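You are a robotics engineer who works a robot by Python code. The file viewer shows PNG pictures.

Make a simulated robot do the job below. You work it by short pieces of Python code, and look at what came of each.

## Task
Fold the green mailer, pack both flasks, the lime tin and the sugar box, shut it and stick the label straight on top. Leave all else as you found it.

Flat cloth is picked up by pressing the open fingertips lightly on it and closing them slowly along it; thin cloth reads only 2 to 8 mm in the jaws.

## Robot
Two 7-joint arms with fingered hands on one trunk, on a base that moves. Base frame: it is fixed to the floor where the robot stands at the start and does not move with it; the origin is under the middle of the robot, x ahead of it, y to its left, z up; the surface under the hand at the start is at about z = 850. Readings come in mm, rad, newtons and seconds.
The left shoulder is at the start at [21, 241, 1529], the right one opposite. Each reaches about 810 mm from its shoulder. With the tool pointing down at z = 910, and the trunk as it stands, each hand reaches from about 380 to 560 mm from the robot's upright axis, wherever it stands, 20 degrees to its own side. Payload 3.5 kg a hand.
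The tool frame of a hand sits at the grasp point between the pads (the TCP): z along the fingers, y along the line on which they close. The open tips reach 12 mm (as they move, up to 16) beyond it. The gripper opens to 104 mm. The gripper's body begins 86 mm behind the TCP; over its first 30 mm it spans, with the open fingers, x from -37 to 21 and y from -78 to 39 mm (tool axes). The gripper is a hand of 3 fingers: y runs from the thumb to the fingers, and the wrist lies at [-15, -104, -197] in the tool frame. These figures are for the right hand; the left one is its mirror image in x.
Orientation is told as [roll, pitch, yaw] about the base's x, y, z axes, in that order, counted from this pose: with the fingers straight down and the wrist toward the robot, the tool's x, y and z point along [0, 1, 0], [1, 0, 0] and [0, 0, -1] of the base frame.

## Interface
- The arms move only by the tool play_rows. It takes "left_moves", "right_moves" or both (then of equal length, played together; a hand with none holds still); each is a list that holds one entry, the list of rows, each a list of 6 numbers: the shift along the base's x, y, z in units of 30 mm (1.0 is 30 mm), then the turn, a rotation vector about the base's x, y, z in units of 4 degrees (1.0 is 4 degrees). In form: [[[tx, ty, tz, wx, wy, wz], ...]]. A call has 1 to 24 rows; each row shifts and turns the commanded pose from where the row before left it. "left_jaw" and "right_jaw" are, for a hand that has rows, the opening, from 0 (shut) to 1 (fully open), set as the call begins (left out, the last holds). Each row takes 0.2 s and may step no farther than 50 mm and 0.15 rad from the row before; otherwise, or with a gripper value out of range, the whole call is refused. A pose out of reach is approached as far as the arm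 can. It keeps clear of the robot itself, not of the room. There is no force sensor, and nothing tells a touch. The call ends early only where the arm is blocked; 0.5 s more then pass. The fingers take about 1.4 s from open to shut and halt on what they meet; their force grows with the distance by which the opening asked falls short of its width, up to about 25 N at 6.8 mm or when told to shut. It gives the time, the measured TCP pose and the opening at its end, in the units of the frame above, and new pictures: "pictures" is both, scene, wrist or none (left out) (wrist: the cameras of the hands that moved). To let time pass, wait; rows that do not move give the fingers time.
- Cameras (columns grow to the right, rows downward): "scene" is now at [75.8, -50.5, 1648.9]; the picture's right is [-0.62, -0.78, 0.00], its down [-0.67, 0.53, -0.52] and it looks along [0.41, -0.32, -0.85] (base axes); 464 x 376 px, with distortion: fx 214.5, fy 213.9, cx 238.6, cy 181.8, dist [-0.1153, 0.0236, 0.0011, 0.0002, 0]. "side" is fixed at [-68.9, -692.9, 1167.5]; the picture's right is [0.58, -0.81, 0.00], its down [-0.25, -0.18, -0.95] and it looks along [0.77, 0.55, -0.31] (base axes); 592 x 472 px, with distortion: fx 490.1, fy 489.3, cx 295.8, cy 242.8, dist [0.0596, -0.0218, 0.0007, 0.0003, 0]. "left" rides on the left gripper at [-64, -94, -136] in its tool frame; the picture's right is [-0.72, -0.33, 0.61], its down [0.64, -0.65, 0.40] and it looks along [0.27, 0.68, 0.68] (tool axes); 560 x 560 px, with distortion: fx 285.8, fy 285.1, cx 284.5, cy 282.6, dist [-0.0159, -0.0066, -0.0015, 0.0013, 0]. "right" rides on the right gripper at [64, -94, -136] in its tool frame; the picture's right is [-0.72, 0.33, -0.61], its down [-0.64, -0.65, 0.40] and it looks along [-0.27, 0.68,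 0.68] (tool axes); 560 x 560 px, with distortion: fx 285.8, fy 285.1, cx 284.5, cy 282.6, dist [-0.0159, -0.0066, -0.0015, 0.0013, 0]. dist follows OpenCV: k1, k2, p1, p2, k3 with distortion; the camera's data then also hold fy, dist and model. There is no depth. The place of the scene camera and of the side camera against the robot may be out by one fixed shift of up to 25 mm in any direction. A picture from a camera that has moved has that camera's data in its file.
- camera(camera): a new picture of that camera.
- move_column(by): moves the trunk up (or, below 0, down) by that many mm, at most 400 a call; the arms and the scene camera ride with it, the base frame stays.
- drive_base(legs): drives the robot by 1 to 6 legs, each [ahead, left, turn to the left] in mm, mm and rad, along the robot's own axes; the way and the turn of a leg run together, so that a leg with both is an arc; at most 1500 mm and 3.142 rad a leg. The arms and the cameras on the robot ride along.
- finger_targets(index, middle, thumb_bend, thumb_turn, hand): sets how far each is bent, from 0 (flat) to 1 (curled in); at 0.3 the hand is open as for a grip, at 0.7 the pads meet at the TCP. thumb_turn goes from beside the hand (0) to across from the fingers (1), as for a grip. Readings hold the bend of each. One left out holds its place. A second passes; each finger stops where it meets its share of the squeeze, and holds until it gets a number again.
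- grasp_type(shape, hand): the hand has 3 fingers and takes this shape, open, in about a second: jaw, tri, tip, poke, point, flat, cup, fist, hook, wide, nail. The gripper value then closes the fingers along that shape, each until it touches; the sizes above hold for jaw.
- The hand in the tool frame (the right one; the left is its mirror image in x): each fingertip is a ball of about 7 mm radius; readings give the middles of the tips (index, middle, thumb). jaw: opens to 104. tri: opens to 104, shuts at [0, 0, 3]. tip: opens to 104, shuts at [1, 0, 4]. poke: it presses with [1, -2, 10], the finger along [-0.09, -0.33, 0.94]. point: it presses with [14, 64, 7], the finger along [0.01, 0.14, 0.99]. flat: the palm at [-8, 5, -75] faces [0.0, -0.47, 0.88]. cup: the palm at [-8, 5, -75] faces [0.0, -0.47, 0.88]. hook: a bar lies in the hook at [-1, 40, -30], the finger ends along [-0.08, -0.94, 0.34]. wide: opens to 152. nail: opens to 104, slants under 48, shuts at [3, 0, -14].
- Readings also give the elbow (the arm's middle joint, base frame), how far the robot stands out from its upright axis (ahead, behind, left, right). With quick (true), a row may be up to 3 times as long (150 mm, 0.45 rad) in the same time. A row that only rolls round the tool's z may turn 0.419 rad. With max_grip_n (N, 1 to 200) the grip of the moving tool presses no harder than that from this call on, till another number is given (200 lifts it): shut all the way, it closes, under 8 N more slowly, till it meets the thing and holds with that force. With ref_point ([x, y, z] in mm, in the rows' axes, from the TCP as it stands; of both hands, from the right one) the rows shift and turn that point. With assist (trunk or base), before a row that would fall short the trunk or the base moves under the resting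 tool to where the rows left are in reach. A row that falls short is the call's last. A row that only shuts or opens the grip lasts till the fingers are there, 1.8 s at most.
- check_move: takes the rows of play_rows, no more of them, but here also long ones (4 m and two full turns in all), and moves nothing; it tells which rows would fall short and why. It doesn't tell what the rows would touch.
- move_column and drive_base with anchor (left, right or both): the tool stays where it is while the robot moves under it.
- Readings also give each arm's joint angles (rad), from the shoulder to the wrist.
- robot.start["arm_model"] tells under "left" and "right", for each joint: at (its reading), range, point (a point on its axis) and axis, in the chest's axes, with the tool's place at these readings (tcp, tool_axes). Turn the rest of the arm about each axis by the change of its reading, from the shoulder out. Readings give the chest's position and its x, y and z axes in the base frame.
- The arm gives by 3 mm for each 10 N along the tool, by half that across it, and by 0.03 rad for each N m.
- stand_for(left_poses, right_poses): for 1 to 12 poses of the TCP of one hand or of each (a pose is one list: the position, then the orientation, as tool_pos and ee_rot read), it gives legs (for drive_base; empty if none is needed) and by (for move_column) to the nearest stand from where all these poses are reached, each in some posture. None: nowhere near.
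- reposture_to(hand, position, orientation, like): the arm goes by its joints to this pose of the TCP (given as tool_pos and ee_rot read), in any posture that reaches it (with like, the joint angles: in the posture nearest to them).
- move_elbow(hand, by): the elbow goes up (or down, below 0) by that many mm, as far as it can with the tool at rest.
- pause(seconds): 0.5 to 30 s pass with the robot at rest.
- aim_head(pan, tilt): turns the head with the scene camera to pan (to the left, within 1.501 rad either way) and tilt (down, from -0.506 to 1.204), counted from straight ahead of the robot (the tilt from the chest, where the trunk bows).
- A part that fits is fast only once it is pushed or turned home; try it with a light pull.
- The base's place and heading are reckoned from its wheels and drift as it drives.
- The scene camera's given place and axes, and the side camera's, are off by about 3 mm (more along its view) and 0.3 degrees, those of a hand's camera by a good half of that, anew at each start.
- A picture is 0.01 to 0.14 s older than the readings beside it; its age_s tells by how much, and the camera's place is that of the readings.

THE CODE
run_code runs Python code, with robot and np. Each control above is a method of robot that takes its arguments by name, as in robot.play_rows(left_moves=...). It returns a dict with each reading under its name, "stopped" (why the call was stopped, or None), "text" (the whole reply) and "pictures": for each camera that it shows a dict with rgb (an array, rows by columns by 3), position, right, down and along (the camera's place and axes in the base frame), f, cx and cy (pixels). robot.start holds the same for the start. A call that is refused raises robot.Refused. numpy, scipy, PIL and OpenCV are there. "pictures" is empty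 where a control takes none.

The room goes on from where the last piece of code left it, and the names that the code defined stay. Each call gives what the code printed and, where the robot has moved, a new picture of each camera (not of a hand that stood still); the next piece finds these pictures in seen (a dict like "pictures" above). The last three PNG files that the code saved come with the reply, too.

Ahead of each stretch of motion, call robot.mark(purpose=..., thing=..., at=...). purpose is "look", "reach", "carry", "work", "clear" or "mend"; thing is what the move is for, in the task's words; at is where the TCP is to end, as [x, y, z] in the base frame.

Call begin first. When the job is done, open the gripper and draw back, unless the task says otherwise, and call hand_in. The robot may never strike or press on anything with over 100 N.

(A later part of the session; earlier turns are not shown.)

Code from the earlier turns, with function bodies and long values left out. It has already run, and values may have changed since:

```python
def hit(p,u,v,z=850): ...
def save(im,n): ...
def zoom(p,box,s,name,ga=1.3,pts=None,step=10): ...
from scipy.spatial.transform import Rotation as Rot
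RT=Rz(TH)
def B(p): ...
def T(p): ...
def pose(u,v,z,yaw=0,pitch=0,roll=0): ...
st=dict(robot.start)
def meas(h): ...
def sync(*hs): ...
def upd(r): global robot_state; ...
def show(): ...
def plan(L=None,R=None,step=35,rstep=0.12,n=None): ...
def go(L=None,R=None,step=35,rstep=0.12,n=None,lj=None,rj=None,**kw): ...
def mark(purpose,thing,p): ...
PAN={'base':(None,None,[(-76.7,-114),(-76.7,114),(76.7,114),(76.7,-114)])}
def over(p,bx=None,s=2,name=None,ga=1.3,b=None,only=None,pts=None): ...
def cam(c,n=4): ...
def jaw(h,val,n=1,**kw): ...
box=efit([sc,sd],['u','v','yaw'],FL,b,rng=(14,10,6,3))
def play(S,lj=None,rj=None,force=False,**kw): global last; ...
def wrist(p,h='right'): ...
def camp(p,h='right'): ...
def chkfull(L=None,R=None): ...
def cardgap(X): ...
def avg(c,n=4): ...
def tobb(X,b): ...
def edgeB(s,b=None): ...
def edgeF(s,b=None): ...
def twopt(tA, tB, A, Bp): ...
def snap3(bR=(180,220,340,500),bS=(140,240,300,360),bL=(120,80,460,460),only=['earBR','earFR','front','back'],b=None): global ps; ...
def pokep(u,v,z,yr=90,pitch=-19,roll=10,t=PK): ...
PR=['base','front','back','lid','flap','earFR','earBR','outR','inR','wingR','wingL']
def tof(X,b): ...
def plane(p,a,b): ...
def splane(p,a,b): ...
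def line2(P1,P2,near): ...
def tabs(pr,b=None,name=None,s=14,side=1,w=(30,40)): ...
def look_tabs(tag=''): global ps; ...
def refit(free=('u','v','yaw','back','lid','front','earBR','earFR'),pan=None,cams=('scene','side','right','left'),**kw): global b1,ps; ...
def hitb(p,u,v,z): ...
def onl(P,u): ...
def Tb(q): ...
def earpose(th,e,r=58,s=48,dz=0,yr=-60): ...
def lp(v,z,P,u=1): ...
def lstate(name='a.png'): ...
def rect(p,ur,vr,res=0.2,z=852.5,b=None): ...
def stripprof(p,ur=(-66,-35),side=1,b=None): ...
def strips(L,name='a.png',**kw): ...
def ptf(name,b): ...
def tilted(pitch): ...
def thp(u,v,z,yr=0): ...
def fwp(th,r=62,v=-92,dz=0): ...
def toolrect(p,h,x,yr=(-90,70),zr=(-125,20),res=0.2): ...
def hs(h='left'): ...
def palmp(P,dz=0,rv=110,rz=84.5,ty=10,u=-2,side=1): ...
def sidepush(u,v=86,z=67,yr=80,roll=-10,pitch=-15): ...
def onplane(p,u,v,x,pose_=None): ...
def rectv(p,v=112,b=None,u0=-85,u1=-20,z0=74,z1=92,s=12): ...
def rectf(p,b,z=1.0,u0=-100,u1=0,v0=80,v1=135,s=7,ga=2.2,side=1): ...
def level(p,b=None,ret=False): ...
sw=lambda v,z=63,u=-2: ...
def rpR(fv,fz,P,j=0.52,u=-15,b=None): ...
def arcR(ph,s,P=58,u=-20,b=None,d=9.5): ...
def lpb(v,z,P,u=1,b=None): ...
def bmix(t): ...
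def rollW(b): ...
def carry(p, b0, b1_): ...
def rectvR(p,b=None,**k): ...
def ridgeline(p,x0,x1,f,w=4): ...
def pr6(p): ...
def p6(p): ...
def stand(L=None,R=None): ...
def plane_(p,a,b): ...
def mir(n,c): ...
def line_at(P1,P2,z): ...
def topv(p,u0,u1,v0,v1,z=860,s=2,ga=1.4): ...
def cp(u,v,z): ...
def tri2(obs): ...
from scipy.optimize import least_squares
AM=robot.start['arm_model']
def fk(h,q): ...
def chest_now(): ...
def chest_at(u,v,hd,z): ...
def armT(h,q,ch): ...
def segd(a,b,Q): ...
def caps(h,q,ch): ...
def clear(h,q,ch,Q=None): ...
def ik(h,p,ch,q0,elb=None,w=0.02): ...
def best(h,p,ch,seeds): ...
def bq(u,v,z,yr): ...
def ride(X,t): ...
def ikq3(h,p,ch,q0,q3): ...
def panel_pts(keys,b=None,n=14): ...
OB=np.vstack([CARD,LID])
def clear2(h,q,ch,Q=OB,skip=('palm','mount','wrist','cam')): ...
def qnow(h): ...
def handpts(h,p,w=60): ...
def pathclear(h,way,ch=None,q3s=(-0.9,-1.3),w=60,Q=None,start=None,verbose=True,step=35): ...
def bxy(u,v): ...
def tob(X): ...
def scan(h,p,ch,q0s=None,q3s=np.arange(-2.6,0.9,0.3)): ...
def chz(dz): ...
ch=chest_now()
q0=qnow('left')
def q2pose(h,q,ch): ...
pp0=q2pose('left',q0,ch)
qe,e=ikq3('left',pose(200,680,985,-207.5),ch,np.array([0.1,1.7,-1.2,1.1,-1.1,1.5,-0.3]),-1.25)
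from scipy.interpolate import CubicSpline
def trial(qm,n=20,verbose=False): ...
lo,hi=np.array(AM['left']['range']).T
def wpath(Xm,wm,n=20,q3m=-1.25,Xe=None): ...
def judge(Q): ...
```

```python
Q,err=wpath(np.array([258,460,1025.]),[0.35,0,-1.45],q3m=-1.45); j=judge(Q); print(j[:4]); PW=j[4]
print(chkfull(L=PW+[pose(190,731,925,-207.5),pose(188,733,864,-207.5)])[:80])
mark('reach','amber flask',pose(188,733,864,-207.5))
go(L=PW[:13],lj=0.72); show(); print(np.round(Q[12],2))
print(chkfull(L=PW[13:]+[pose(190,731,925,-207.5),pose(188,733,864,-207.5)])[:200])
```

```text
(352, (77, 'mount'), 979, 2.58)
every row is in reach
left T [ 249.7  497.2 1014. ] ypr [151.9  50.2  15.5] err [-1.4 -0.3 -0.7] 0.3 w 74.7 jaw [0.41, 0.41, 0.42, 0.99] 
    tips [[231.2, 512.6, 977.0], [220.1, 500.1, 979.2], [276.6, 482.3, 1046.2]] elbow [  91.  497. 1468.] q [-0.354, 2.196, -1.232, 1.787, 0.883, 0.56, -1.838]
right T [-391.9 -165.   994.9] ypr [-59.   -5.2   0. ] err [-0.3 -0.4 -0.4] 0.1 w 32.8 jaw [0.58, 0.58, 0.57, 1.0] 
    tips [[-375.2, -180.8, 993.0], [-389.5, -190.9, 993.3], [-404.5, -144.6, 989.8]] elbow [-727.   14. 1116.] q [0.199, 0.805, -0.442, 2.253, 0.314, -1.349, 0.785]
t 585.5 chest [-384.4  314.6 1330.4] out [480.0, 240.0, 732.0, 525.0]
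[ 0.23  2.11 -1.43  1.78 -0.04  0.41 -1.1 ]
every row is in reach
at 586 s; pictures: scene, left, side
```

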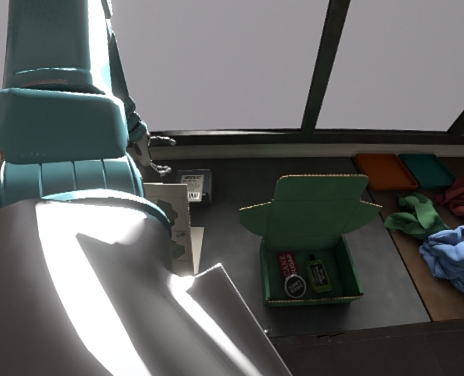

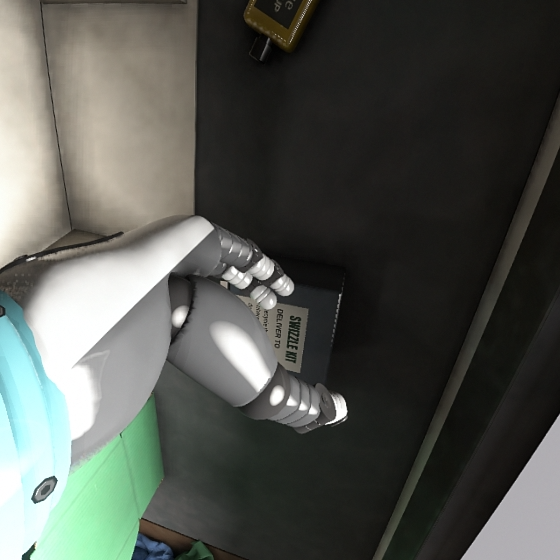

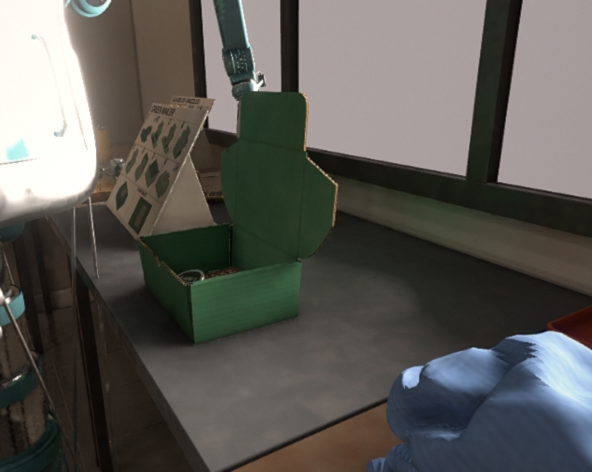

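```python
Le=cam('left',6)
go(L=PW[13:]+[pose(189,731,915,-207.5)]); show()
Lc=cam('left'); im=topv(Lc,100,300,620,820,z=866,s=4,ga=1.8); save(im,'a.png')
print(clear('left',qnow('left'),chest_now(),OB))
```

```text
left T [188.5 732.4 913. ] ypr [ 1.526e+02 -1.000e-01 -1.000e-01] err [-0.5  1.4 -2. ] 0.1 w 74.7 jaw [0.41, 0.41, 0.42, 0.99] 
    tips [[152.7, 758.0, 909.1], [144.1, 743.4, 909.0], [228.0, 712.3, 909.9]] elbow [  85.  582. 1300.] q [-1.124, 1.539, -0.239, 0.833, -0.75, 1.232, -0.586]
right T [-392.  -165.4  994.6] ypr [-59.   -5.2   0. ] err [-0.3 -0.8 -0.7] 0.1 w 32.8 jaw [0.58, 0.58, 0.57, 1.0] 
    tips [[-375.3, -181.2, 992.7], [-389.5, -191.2, 993.0], [-404.6, -144.9, 989.5]] elbow [-727.   14. 1116.] q [0.197, 0.805, -0.442, 2.251, 0.314, -1.347, 0.785]
t 588.4 chest [-384.3  314.1 1330.7] out [480.0, 240.0, 840.0, 525.0]
(117, 'elbow')
at 588 s; pictures: scene, left, side, a.png
```

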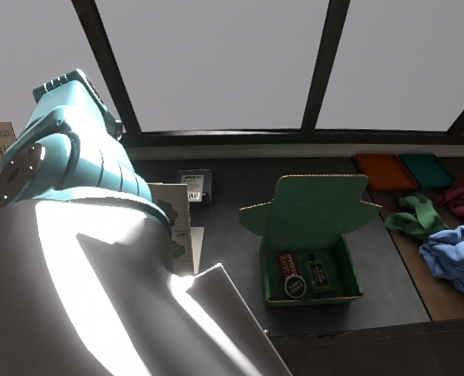

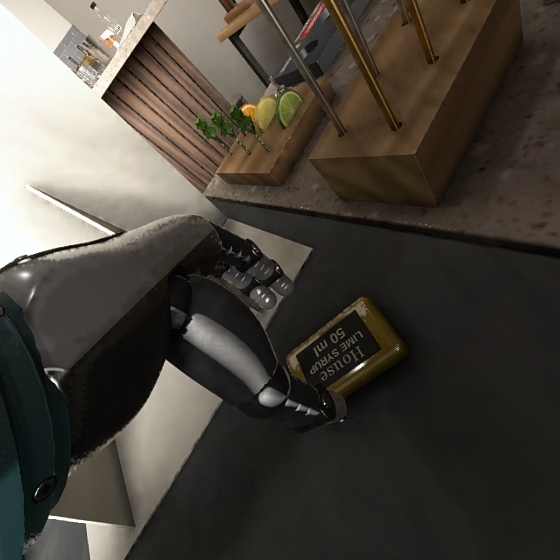

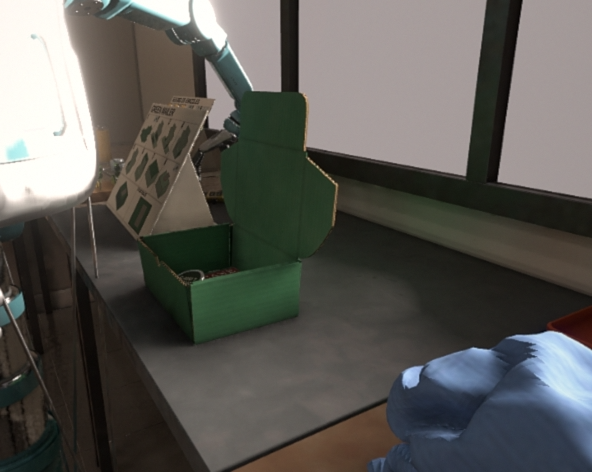

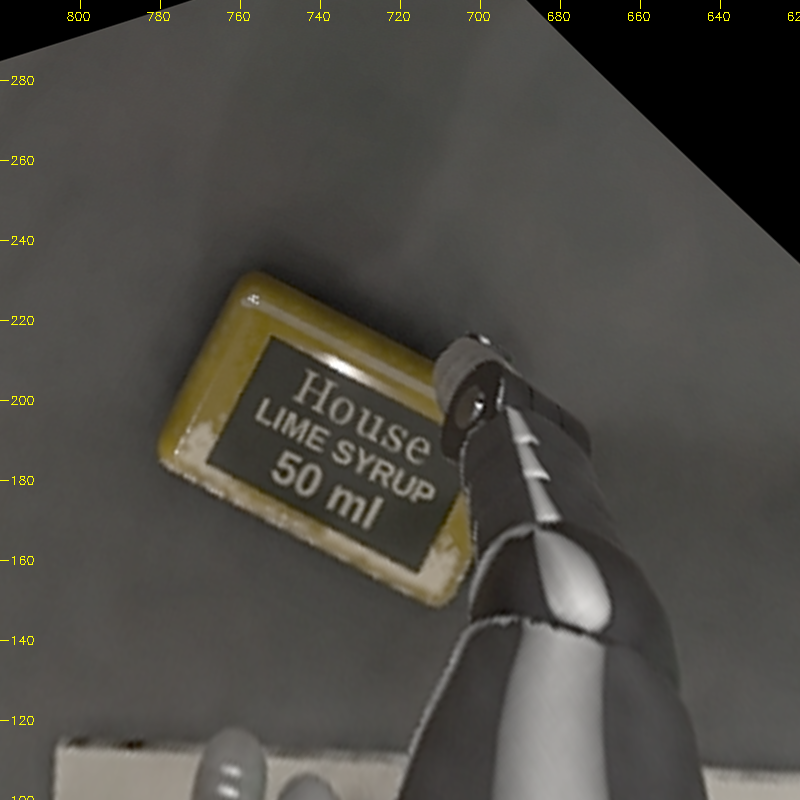

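```python
pg=pose(188,732.5,866,-207.5); ch=chest_now()
for q3 in(-0.6,-0.4,-0.24,-0.1,0.1):
    q,e=ikq3('left',pg,ch,qnow('left'),q3); print(q3,round(e,1),np.round(q,2),clear('left',q,ch,OB))
print(chkfull(L=[pg]))
```

```text
-0.6 0.0 [-0.37  1.29 -0.6   0.57 -1.16  1.37 -0.57] (53, 'elbow')
-0.4 0.0 [-0.44  1.26 -0.4   0.57 -1.3   1.41 -0.55] (46, 'elbow')
-0.24 0.0 [-0.47  1.22 -0.24  0.57 -1.42  1.44 -0.55] (40, 'elbow')
-0.1 0.0 [-0.49  1.19 -0.1   0.57 -1.55  1.48 -0.54] (33, 'elbow')
0.1 0.0 [-0.49  1.13  0.1   0.57 -1.75  1.54 -0.55] (22, 'elbow')
every row is in reach
at 588 s; pictures: scene, side
```

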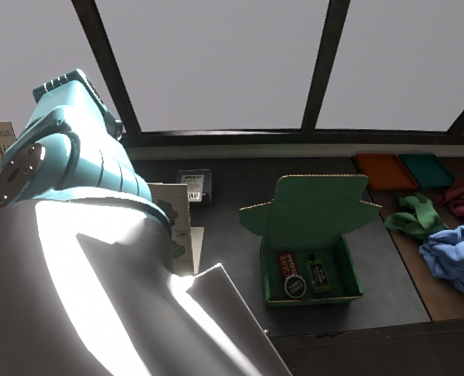

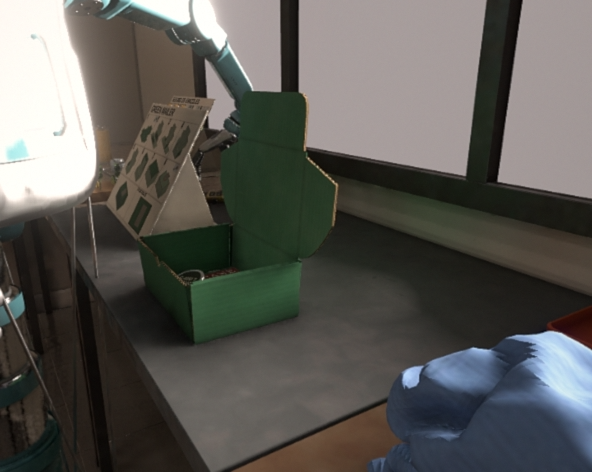

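```python
mark('reach','amber flask',pg)
go(L=[pg],step=18); print(np.round(T(meas('left')[0]),1),clear('left',qnow('left'),chest_now(),OB))
jaw('left',0,n=2,max_grip_n=10); show()
Lc=cam('left'); zoom(Lc,(200,220,420,440),4,'c.png',ga=1.7)
```

```text
[189.4 734.4 864.9] (41, 'elbow')
left T [189.5 734.5 864.5] ypr [ 1.526e+02 -1.000e-01  1.000e-01] err [ 1.5  2.  -1.5] 0.1 w 47.4 jaw [0.52, 0.52, 0.51, 1.0] 
    tips [[165.1, 753.6, 860.0], [157.8, 738.1, 860.5], [217.8, 720.7, 861.5]] elbow [  60.  587. 1221.] q [-0.396, 1.237, -0.389, 0.522, -1.346, 1.426, -0.574]
right T [-392.  -164.8  994.9] ypr [-59.   -5.2   0. ] err [-0.3 -0.2 -0.4] 0.1 w 32.8 jaw [0.58, 0.58, 0.57, 1.0] 
    tips [[-375.3, -180.7, 993.0], [-389.5, -190.7, 993.3], [-404.6, -144.4, 989.8]] elbow [-727.   14. 1116.] q [0.199, 0.805, -0.442, 2.251, 0.314, -1.347, 0.785]
t 592.0 chest [-384.4  314.7 1330.7] out [480.0, 240.0, 841.0, 525.0]
at 592 s; pictures: scene, left, side, c.png
```

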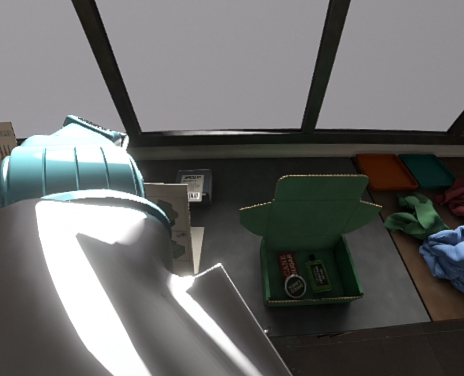

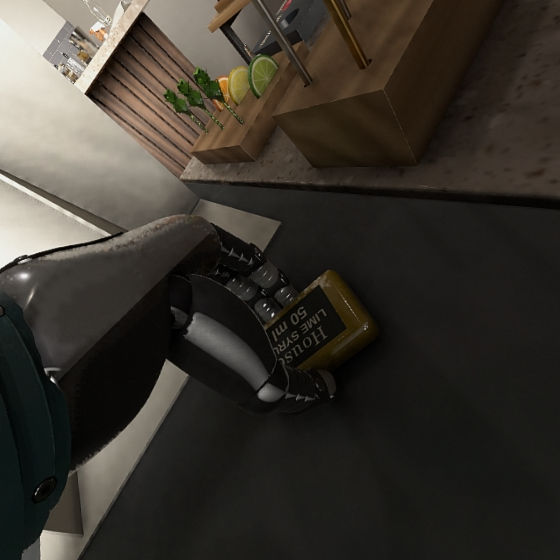

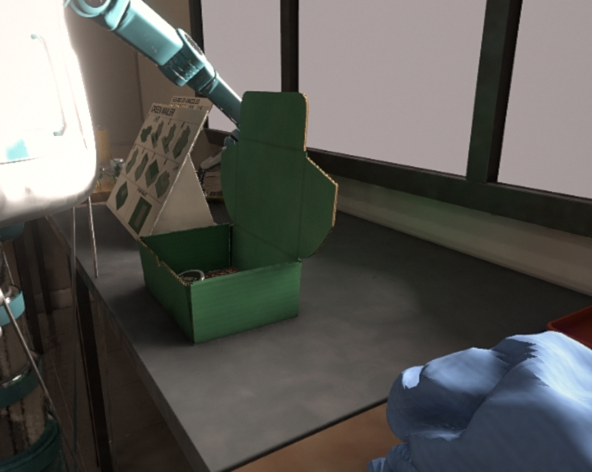

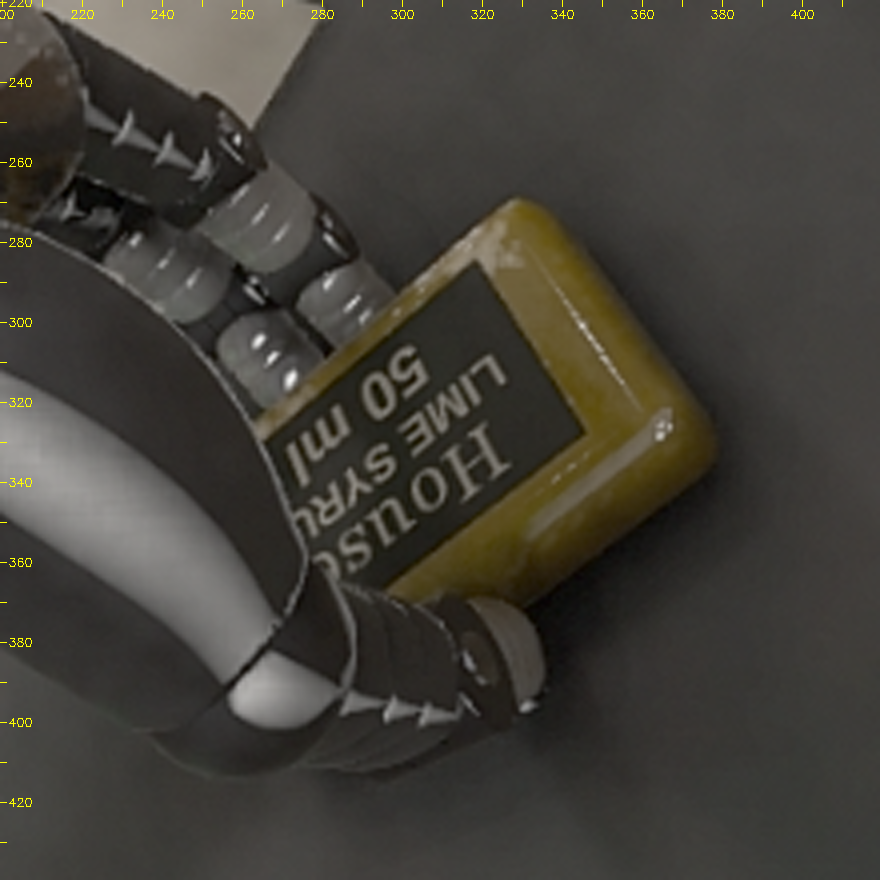

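```python
mark('carry','amber flask',bq(-3,-46,885,-84))
go(L=[pose(192,722,900,-207),pose(205,680,925,-203)],step=28)
upd(robot.move_column(by=115)); sync(); show(); print(st['stopped'])
Lc=cam('left'); zoom(Lc,(200,220,420,440),3,'c.png',ga=1.7)
```

```text
left T [ 205.   680.1 1037.4] ypr [1.568e+02 1.000e-01 2.000e-01] err [0. 0. 0.] 0.0 w 46.8 jaw [0.53, 0.52, 0.52, 1.0] 
    tips [[179.3, 697.4, 1032.7], [173.1, 681.4, 1033.3], [234.3, 668.5, 1034.5]] elbow [  90.  581. 1417.] q [-0.52, 1.581, -0.681, 0.881, -0.85, 1.354, -0.386]
right T [-392.4 -165.3 1109.8] ypr [-59.1  -5.1   0. ] err [0. 0. 0.] 0.0 w 32.8 jaw [0.58, 0.58, 0.57, 1.0] 
    tips [[-375.7, -181.2, 1107.9], [-390.0, -191.2, 1108.2], [-405.1, -144.9, 1104.7]] elbow [-709.   40. 1204.] q [0.14, 0.663, -0.328, 2.21, 0.297, -1.393, 0.627]
t 595.2 chest [-390.2  324.6 1441.6] out [480.0, 240.0, 831.0, 493.0]
None
at 595 s; pictures: scene, right, left, side, c.png
```

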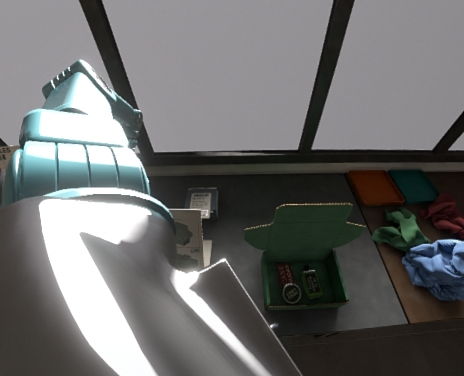

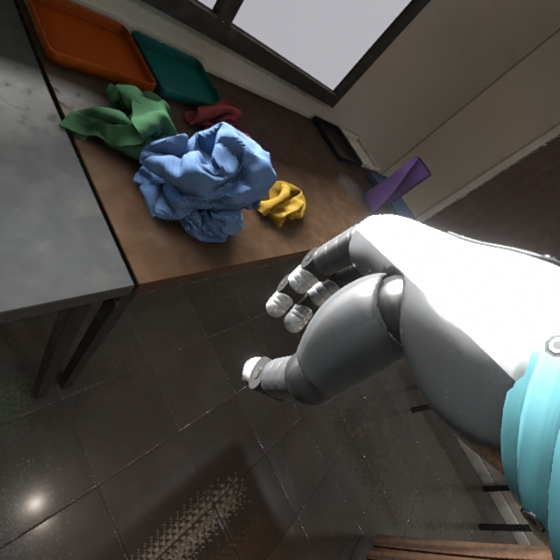

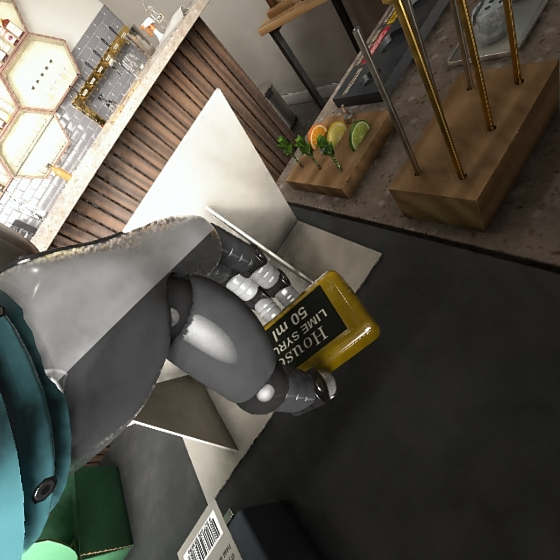

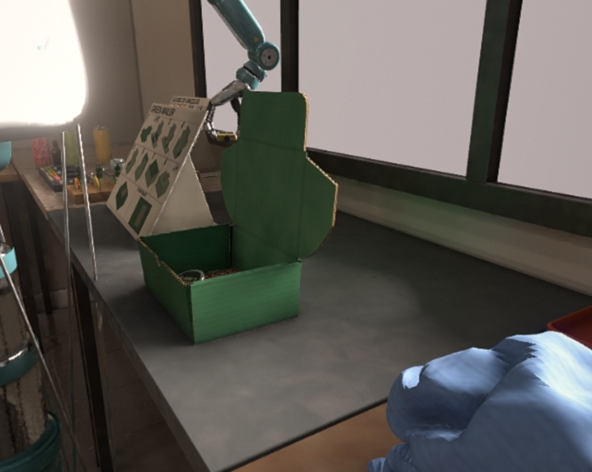

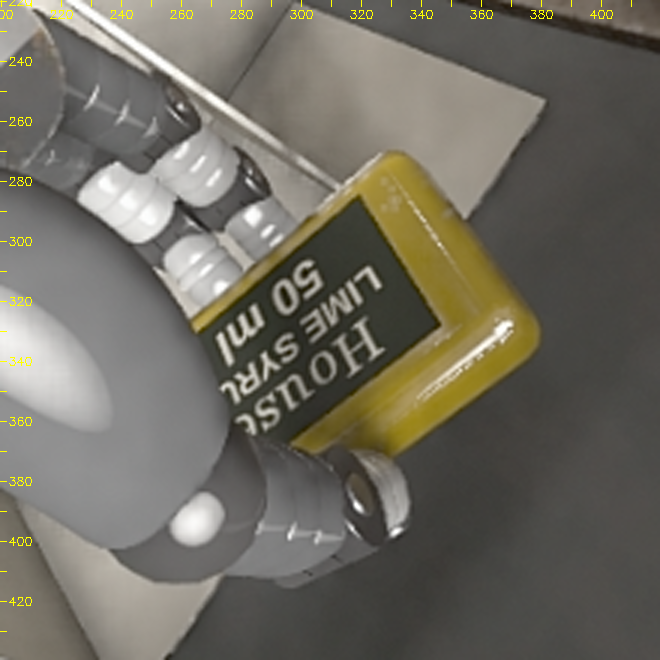

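```python
Lf=Lc
ch=chest_now(); q0=qnow('left'); pp0=q2pose('left',q0,ch)
pe=pose(150,170,1160,-66)
qe,e=ikq3('left',pe,ch,np.array([0.5,1.2,-1.0,2.1,0.4,-1.2,0.9]),-1.1); print(np.round(qe,2),e)
rest=[pose(70,130,1200,-68),pose(-75,60,1200,-78),bq(-10,-45,1110,-84),bq(-3,-46,975,-84)]
for Xm in([255,420,1040],[255,380,1060],[260,440,1020]):
    for q3m in(-0.8,-1.1,-1.4):
      for wm in([-0.3,0,0.2],[-0.6,0,0.5],[0.1,0,0.2]):
        Q,err=wpath(np.array(Xm,float),wm,n=16,q3m=q3m); j=judge(Q)
        tilt=max(np.degrees(np.arccos(-p[1][2,2])) for p in j[4])
        print(Xm,q3m,wm,round(err),round(tilt),j[:4],chkfull(L=j[4]+rest)[:50])
```

```text
[ 0.86  1.47 -1.1   2.06  1.02 -0.83  0.64] 3.0072230734985105e-13
code279:11: RuntimeWarning: invalid value encountered in arccos
  tilt=max(np.degrees(np.arccos(-p[1][2,2])) for p in j[4])
[255, 420, 1040] -0.8 [-0.3, 0, 0.2] 0 49 (356, (66, 'cam'), 1002, 3.2) every row is in reach
[255, 420, 1040] -0.8 [-0.6, 0, 0.5] 0 49 (355, (59, 'cam'), 1002, 3.27) every row is in reach
[255, 420, 1040] -0.8 [0.1, 0, 0.2] 0 42 (352, (73, 'cam'), 1004, 2.93) every row is in reach
[255, 420, 1040] -1.1 [-0.3, 0, 0.2] 0 49 (355, (61, 'cam'), 1002, 3.15) every row is in reach
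[255, 420, 1040] -1.1 [-0.6, 0, 0.5] 0 49 (354, (54, 'cam'), 1001, 3.22) every row is in reach
[255, 420, 1040] -1.1 [0.1, 0, 0.2] 0 41 (351, (69, 'cam'), 1004, 2.9) every row is in reach
[255, 420, 1040] -1.4 [-0.3, 0, 0.2] 0 49 (354, (57, 'cam'), 1002, 3.12) every row is in reach
[255, 420, 1040] -1.4 [-0.6, 0, 0.5] 0 49 (353, (50, 'cam'), 1001, 3.18) every row is in reach
[255, 420, 1040] -1.4 [0.1, 0, 0.2] 0 41 (350, (65, 'cam'), 1003, 2.89) every row is in reach
[255, 380, 1060] -0.8 [-0.3, 0, 0.2] 0 50 (357, (71, 'cam'), 1020, 3.26) every row is in reach
[255, 380, 1060] -0.8 [-0.6, 0, 0.5] 0 50 (356, (64, 'cam'), 1020, 3.34) every row is in reach
[255, 380, 1060] -0.8 [0.1, 0, 0.2] 0 42 (354, (81, 'cam'), 1020, 2.96) every row is in reach
[255, 380, 1060] -1.1 [-0.3, 0, 0.2] 0 50 (356, (67, 'cam'), 1018, 3.2) every row is in reach
[255, 380, 1060] -1.1 [-0.6, 0, 0.5] 0 50 (355, (60, 'cam'), 1018, 3.27) every row is in reach
[255, 380, 1060] -1.1 [0.1, 0, 0.2] 0 42 (353, (76, 'cam'), 1020, 2.93) every row is in reach
[255, 380, 1060] -1.4 [-0.3, 0, 0.2] 0 51 (355, (64, 'cam'), 1017, 3.17) every row is in reach
[255, 380, 1060] -1.4 [-0.6, 0, 0.5] 0 51 (354, (56, 'cam'), 1017, 3.24) every row is in reach
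[255, 380, 1060] -1.4 [0.1, 0, 0.2] 0 42 (352, (72, 'cam'), 1019, 2.92) every row is in reach
[260, 440, 1020] -0.8 [-0.3, 0, 0.2] 0 48 (355, (58, 'cam'), 984, 3.15) every row is in reach
[260, 440, 1020] -0.8 [-0.6, 0, 0.5] 0 49 (354, (51, 'cam'), 984, 3.22) every row is in reach
[260, 440, 1020] -0.8 [0.1, 0, 0.2] 0 42 (351, (64, 'cam'), 985, 2.91) every row is in reach
[260, 440, 1020] -1.1 [-0.3, 0, 0.2] 0 48 (354, (54, 'cam'), 983, 3.11) every row is in reach
[260, 440, 1020] -1.1 [-0.6, 0, 0.5] 0 48 (353, (47, 'cam'), 983, 3.18) every row is in reach
[260, 440, 1020] -1.1 [0.1, 0, 0.2] 0 41 (350, (61, 'cam'), 986, 2.89) every row is in reach
[260, 440, 1020] -1.4 [-0.3, 0, 0.2] 0 48 (353, (51, 'cam'), 983, 3.09) every row is in reach
[260, 440, 1020] -1.4 [-0.6, 0, 0.5] 0 48 (353, (43, 'cam'), 983, 3.15) every row is in reach
[260, 440, 1020] -1.4 [0.1, 0, 0.2] 0 41 (350, (58, 'cam'), 986, 2.88) every row is in reach
at 595 s; pictures: scene, side
```

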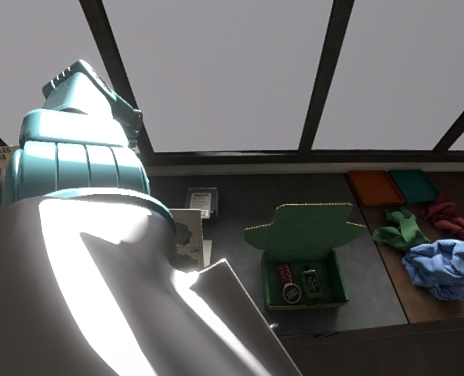

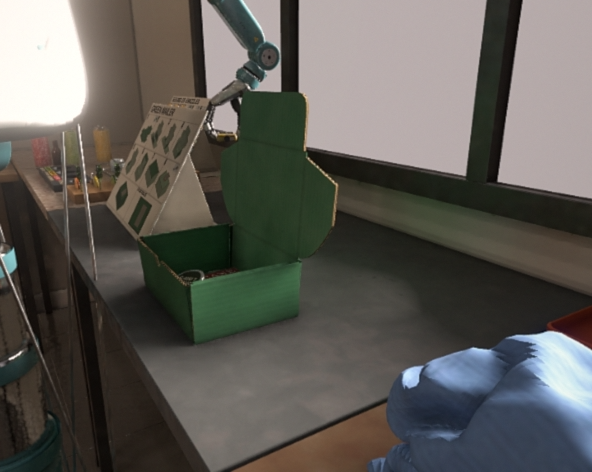

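```python
Q,err=wpath(np.array([255,390,1055.]),[0.1,0,0.2],n=16,q3m=-0.9); j=judge(Q); print(j[:4]); PW=j[4]
print(chkfull(L=PW+rest)[:80])
mark('carry','amber flask',bq(-3,-46,885,-84))
Sx=plan(L=PW+rest)['left']; print(len(Sx))
play({'left':Sx[:22]}); print(np.round(qnow('left'),2),np.round(T(meas('left')[0])))
if qnow('left')[5]<0 and 'every' in chkfull(L=Sx[22:][1::2]):
    play({'left':Sx[22:]})
show()
Lc=cam('left'); zoom(Lc,(200,200,560,560),2.5,'c.png',ga=1.6)
```

```text
(353, (78, 'cam'), 1016, 2.94)
every row is in reach
39
[-0.2   1.7  -0.34  2.07  0.66 -0.54  0.66] [ 193.  233. 1122.]
left T [-91.5  61.  974.6] ypr [-84.5  -0.1  -0.2] err [ 1.2  0.6 -0.4] 0.4 w 46.9 jaw [0.53, 0.53, 0.52, 1.0] 
    tips [[-93.3, 32.4, 970.2], [-77.4, 32.4, 970.5], [-95.4, 92.2, 971.7]] elbow [   6.  429. 1200.] q [0.33, 0.604, -0.949, 1.868, 0.267, -0.988, 0.588]
right T [-391.6 -164.8 1109.5] ypr [-59.   -5.3   0.1] err [ 0.9  0.6 -0.3] 0.2 w 32.8 jaw [0.58, 0.58, 0.57, 1.0] 
    tips [[-374.9, -180.6, 1107.6], [-389.1, -190.7, 1107.9], [-404.2, -144.3, 1104.4]] elbow [-706.   46. 1204.] q [0.131, 0.649, -0.319, 2.206, 0.29, -1.389, 0.613]
t 604.4 chest [-391.6  324.4 1444.3] out [480.0, 240.0, 467.0, 490.0]
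at 604 s; pictures: scene, left, side, c.png
```

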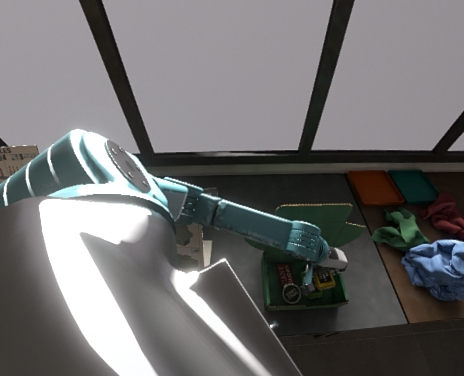

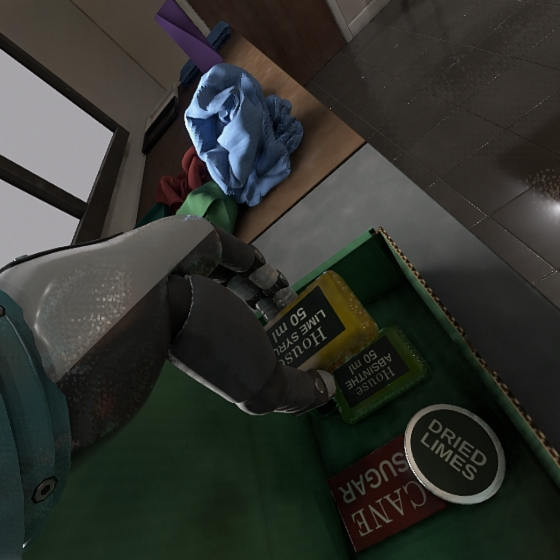

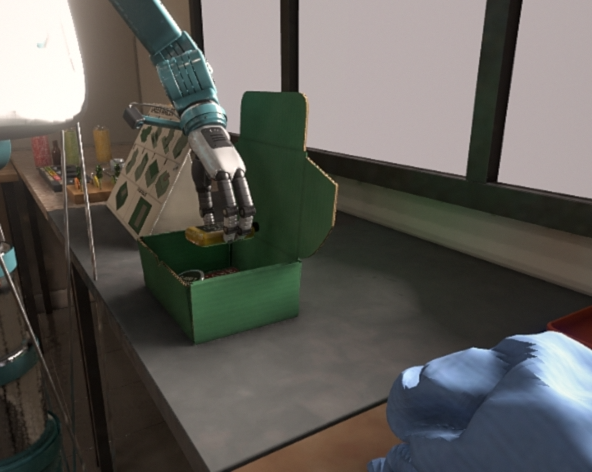

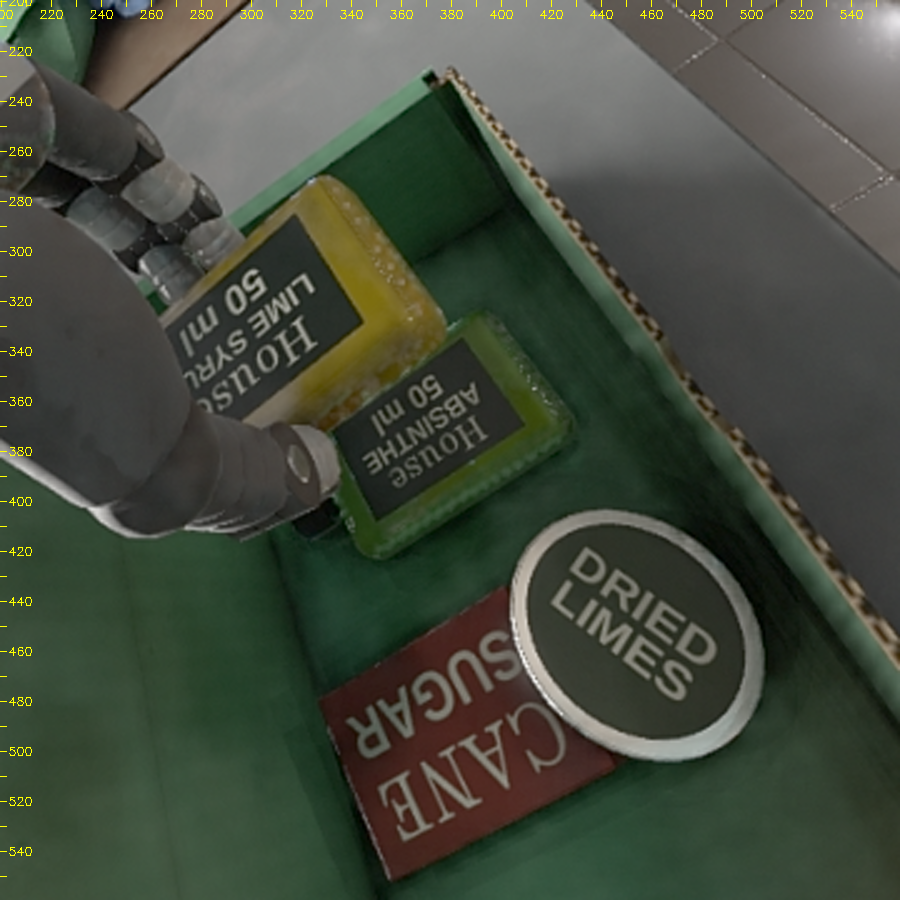

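```python
for z in(868,871):
    c=np.array([tob(T(hit(Lc,u,v,z))) for u,v in((385,335),(408,368),(352,408),(333,372))]); print(np.round(c[:,:2],1).tolist(),np.round(c.mean(0),1),round(np.linalg.norm(c[1]-c[2]),1))
pd=bq(-4.5,-45,885.5,-84)
mark('carry','amber flask',pd)
go(L=[pd],step=24); hs('left')
mark('clear','amber flask',bq(-10,-45,1000,-84))
jaw('left',0.6,n=3); hs('left')
Lc=cam('left'); zoom(Lc,(200,200,560,560),2.5,'c.png',ga=1.6)
```

```text
[[-30.0, -68.1], [-33.0, -34.5], [24.9, -26.4], [29.2, -62.2]] [ -2.3 -47.8 868. ] 58.5
[[-30.6, -66.8], [-33.5, -33.5], [23.6, -25.5], [27.9, -60.9]] [ -3.2 -46.7 871. ] 57.7
left TCP box [ -4.2 -45.3  33.4] err [ 0.3 -0.3 -0.6] ang 0.3 bend [0.53, 0.53, 0.52, 1.0] w 46.9
   tips box [[-5.6, -73.9, 29.0], [10.2, -73.7, 29.2], [-8.4, -14.1, 30.5]] tool [[-4.5, 28.3, 4.4], [11.3, 29.8, 4.1], [-0.9, -31.5, 2.9]]
left TCP box [ -3.9 -45.2  33.9] err [ 0.6 -0.2 -0.1] ang 0.3 bend [0.46, 0.46, 0.47, 1.0] w 60.7
   tips box [[-6.4, -83.7, 29.8], [11.1, -81.8, 29.7], [-8.6, -6.8, 31.0]] tool [[-6.7, 38.0, 4.1], [10.9, 38.0, 4.2], [-0.5, -38.7, 2.9]]
at 607 s; pictures: scene, left, side, c.png
```

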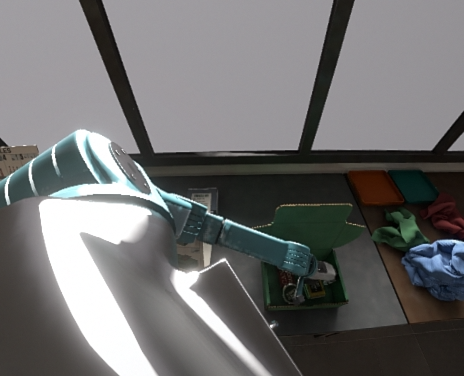

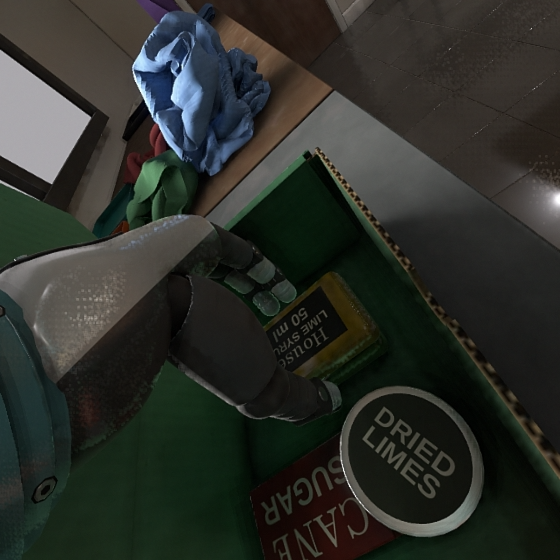

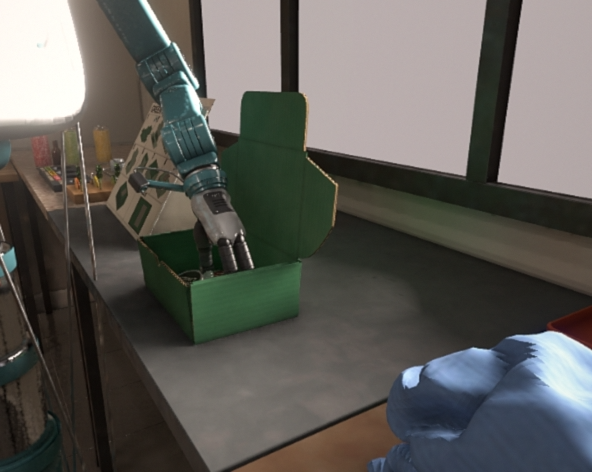

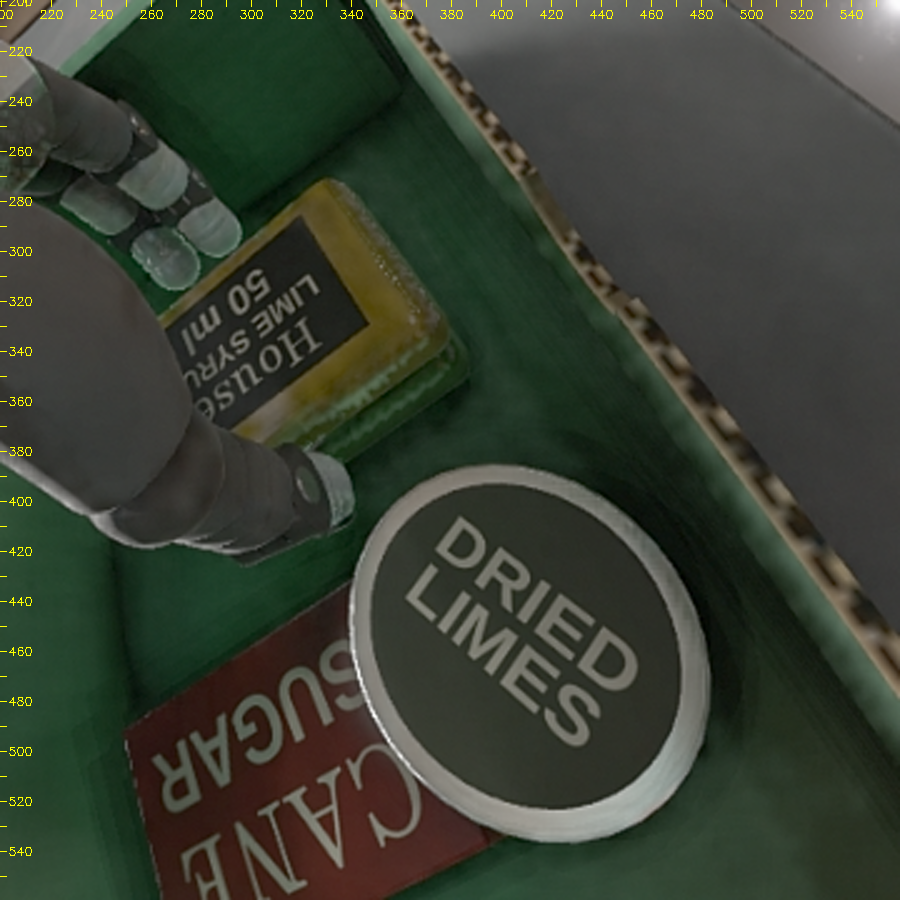

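```python
for k in('back','lid','flap','wingL','wingR','front'):
    print(k,PAN[k][0],PAN[k][1],np.round(np.array(PAN[k][2]),1).tolist(),PAN[k][3:])
print(PR)
im=over(cam('side',6),(200,70,360,290),4.5,'a.png',only=['lid','flap','wingL','wingR','back'],b=dict(box,u=-85,v=100.3))
```

```text
back base ((76.7, 0), (0, -1)) [[76.7, -112.0], [76.7, 112.0], [157.0, 112.0], [157.0, -112.0]] ()
lid back ((157, 0), (0, -1)) [[157, -105], [157, 105], [307, 105], [307, -105]] ()
flap lid ((307, 0), (0, -1)) [[307, -100], [307, 100], [366, 100], [378, 95], [383, 83], [383, -83], [378, -95], [366, -100]] ()
wingL lid ((0, 105), (1, 0)) [[159, 105], [163, 122], [175, 140], [196, 159], [222, 176], [276, 176], [300, 105]] ()
wingR lid ((0, -105), (-1, 0)) [[159, -105], [163, -122], [175, -140], [196, -159], [222, -176], [276, -176], [300, -105]] ()
front base ((-76.7, 0), (0, 1)) [[-76.7, -112.0], [-76.7, 112.0], [-156.5, 112.5], [-156.5, 13.0], [-149.0, 9.0], [-146.0, 0.0], [-149.0, -9.0], [-156.5, -13.0], [-156.5, -112.5]] ()
['base', 'front', 'back', 'lid', 'flap', 'earFR', 'earBR', 'outR', 'inR', 'wingR', 'wingL']
at 607 s; pictures: a.png
```

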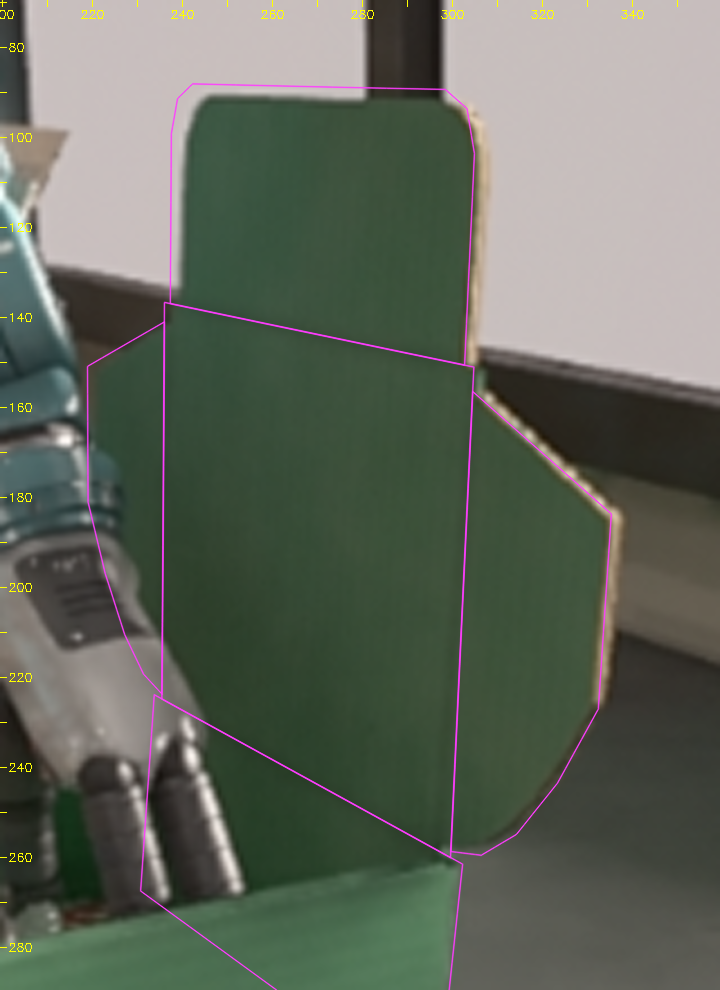

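```python
def bset(al=None,th=None,be=None,b=None,**kw):
    b=dict(b or box,**kw)
    if al is not None: b['lid']=180-al-b['back']
    if th is not None: b['wingL']=b['wingR']=th
    if be is not None: b['flap']=be
    return b
def wingpose(h,th,al,dl,s=105,w=45,ga=55,back=0,b=None):
    sd=1 if h=='left' else -1
    Rm,t=ptf('wingL' if sd>0 else 'wingR',bset(al,th,b=b))
    es,ew,n=Rm[:,0],sd*Rm[:,1],-Rm[:,2]
    z=-(np.cos(np.radians(ga))*ew+np.sin(np.radians(ga))*es);y=n
    X=Rm@np.array([157+s,sd*(105+w),-1.25])+t-back*z
    d=np.radians(dl);z,y=z*np.cos(d)-y*np.sin(d),y*np.cos(d)+z*np.sin(d)
    Rt=np.stack([np.cross(y,z),y,z],1)
    return B(X-Rt@np.array([sd*1.0,0,3.5])),RT@Rt
def Wseq(h,ga=55,aend=43,b=None):
    a0=180-(b or box)['back']-(b or box)['lid']
    return [wingpose(h,0,a0,5,ga=ga,back=45,b=b),wingpose(h,0,a0,5,ga=ga,b=b),wingpose(h,35,a0,10,ga=ga,b=b),wingpose(h,70,a0,20,ga=ga,b=b),wingpose(h,98,a0,28,ga=ga,b=b),wingpose(h,98,68,28,ga=ga,b=b),wingpose(h,97,aend,28,ga=ga,b=b),wingpose(h,92,aend,26,ga=ga,back=40,b=b)]
for ga in(45,55,65):
    print(ga,[np.round(wrist(p,'left')).tolist() for p in Wseq('left',ga)])
print([np.round(camp(p,'left')).tolist() for p in Wseq('left',55)])
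def seqik(h,seq,ch,q3,q0=None):
    q=np.array([0.3,0.6,q3,1.8,0.3,-0.9,0.9]) if q0 is None else q0;out=[]
    for p in seq:
        q,e=ikq3(h,p,ch,q,q3);out.append((round(e),np.round(q,2).tolist()))
    return out
for (u,z) in[(-520,1400),(-560,1380),(-520,1480)]:
    ch=chest_at(u,106,0,z);print(u,z)
    for q3 in(-0.5,-1.0):
        for r in seqik('left',Wseq('left'),ch,q3): print('  ',q3,r)
```

```text
45 [[-70.0, 446.0, 1209.0], [-72.0, 414.0, 1177.0], [-161.0, 344.0, 1187.0], [-198.0, 259.0, 1194.0], [-202.0, 186.0, 1196.0], [-295.0, 187.0, 1088.0], [-334.0, 191.0, 949.0], [-374.0, 202.0, 947.0]]
55 [[-69.0, 414.0, 1239.0], [-72.0, 388.0, 1203.0], [-145.0, 322.0, 1212.0], [-171.0, 249.0, 1220.0], [-172.0, 190.0, 1222.0], [-279.0, 191.0, 1123.0], [-334.0, 195.0, 988.0], [-374.0, 203.0, 993.0]]
65 [[-69.0, 377.0, 1264.0], [-71.0, 358.0, 1223.0], [-126.0, 296.0, 1232.0], [-139.0, 238.0, 1240.0], [-139.0, 194.0, 1242.0], [-257.0, 196.0, 1156.0], [-328.0, 199.0, 1027.0], [-366.0, 204.0, 1039.0]]
[[-66.0, 314.0, 1234.0], [-69.0, 288.0, 1197.0], [-89.0, 239.0, 1204.0], [-82.0, 203.0, 1211.0], [-73.0, 183.0, 1214.0], [-185.0, 184.0, 1158.0], [-264.0, 186.0, 1059.0], [-304.0, 188.0, 1064.0]]
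-520 1400
   -0.5 (0, [0.59, 0.61, -0.5, 1.57, 1.06, -1.09, 0.56])
   -0.5 (0, [0.54, 0.51, -0.5, 1.52, 0.97, -1.04, 0.53])
   -0.5 (0, [0.35, 0.45, -0.5, 1.88, 0.33, -1.24, 1.36])
   -0.5 (0, [0.28, 0.19, -0.5, 1.94, -0.08, -1.57, 1.81])
   -0.5 (0, [0.26, -0.05, -0.5, 1.86, -0.39, -1.7, 2.12])
   -0.5 (0, [-0.18, -0.05, -0.5, 1.93, -0.85, -1.03, 2.39])
   -0.5 (36, [-0.38, -0.19, -0.29, 1.73, -1.55, -0.44, 2.97])
   -0.5 (37, [-0.47, -0.06, -0.41, 1.82, -1.56, -0.56, 2.97])
   -1.0 (0, [0.86, 0.83, -1.0, 1.57, 1.27, -0.79, 0.71])
   -1.0 (0, [0.8, 0.74, -1.0, 1.52, 1.17, -0.75, 0.73])
   -1.0 (0, [0.67, 0.73, -1.0, 1.88, 0.45, -1.08, 1.79])
   -1.0 (0, [0.63, 0.54, -1.0, 1.94, 0.22, -1.53, 2.32])
   -1.0 (0, [0.62, 0.34, -1.0, 1.86, 0.1, -1.79, 2.69])
   -1.0 (0, [0.19, 0.36, -1.0, 1.93, -0.63, -1.44, 2.85])
   -1.0 (36, [-0.37, -0.14, -0.34, 1.73, -1.51, -0.51, 2.97])
   -1.0 (37, [-0.44, -0.01, -0.46, 1.82, -1.53, -0.63, 2.97])
-560 1380
   -0.5 (0, [0.73, 0.53, -0.5, 1.4, 1.08, -1.14, 0.49])
   -0.5 (0, [0.68, 0.45, -0.5, 1.36, 1.0, -1.08, 0.47])
   -0.5 (0, [0.49, 0.41, -0.5, 1.76, 0.38, -1.26, 1.32])
   -0.5 (0, [0.43, 0.18, -0.5, 1.83, -0.02, -1.58, 1.8])
   -0.5 (0, [0.42, -0.03, -0.5, 1.75, -0.31, -1.72, 2.14])
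   -0.5 (0, [-0.04, -0.05, -0.5, 1.89, -0.77, -1.11, 2.35])
   -0.5 (25, [-0.27, -0.2, -0.28, 1.68, -1.54, -0.45, 2.97])
   -0.5 (25, [-0.37, -0.08, -0.39, 1.78, -1.56, -0.55, 2.97])
   -1.0 (0, [0.97, 0.74, -1.0, 1.4, 1.35, -0.85, 0.62])
   -1.0 (0, [0.91, 0.66, -1.0, 1.36, 1.26, -0.8, 0.63])
   -1.0 (0, [0.79, 0.68, -1.0, 1.76, 0.54, -1.08, 1.71])
   -1.0 (0, [0.75, 0.51, -1.0, 1.83, 0.31, -1.51, 2.28])
   -1.0 (0, [0.75, 0.32, -1.0, 1.75, 0.19, -1.76, 2.67])
   -1.0 (0, [0.33, 0.35, -1.0, 1.89, -0.52, -1.46, 2.83])
   -1.0 (26, [-0.25, -0.13, -0.35, 1.68, -1.49, -0.53, 2.97])
   -1.0 (25, [-0.34, -0.02, -0.46, 1.78, -1.5, -0.64, 2.97])
-520 1480
   -0.5 (0, [0.52, 0.5, -0.5, 1.33, 1.07, -0.94, 0.34])
   -0.5 (0, [0.49, 0.41, -0.5, 1.23, 1.01, -0.87, 0.29])
   -0.5 (0, [0.27, 0.37, -0.5, 1.63, 0.27, -0.99, 1.29])
   -0.5 (0, [0.2, 0.17, -0.5, 1.7, -0.14, -1.29, 1.84])
   -0.5 (0, [0.2, -0.03, -0.5, 1.63, -0.4, -1.44, 2.23])
   -0.5 (0, [-0.15, -0.03, -0.5, 1.61, -0.97, -0.86, 2.68])
   -0.5 (63, [-0.31, -0.24, -0.16, 1.5, -1.55, -0.32, 2.97])
   -0.5 (63, [-0.41, -0.13, -0.28, 1.6, -1.56, -0.43, 2.97])
   -1.0 (0, [0.74, 0.7, -1.0, 1.33, 1.32, -0.67, 0.49])
   -1.0 (0, [0.7, 0.6, -1.0, 1.23, 1.26, -0.61, 0.47])
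   -1.0 (0, [0.54, 0.63, -1.0, 1.63, 0.33, -0.87, 1.74])
   -1.0 (0, [0.5, 0.47, -1.0, 1.7, 0.1, -1.3, 2.31])
   -1.0 (0, [0.5, 0.29, -1.0, 1.63, -0.01, -1.54, 2.69])
   -1.0 (0, [0.09, 0.25, -0.91, 1.61, -0.77, -1.17, 2.97])
   -1.0 (63, [-0.31, -0.2, -0.2, 1.5, -1.52, -0.36, 2.97])
   -1.0 (64, [-0.4, -0.1, -0.32, 1.6, -1.53, -0.47, 2.97])
at 607 s; pictures: none, as the robot has not moved
```

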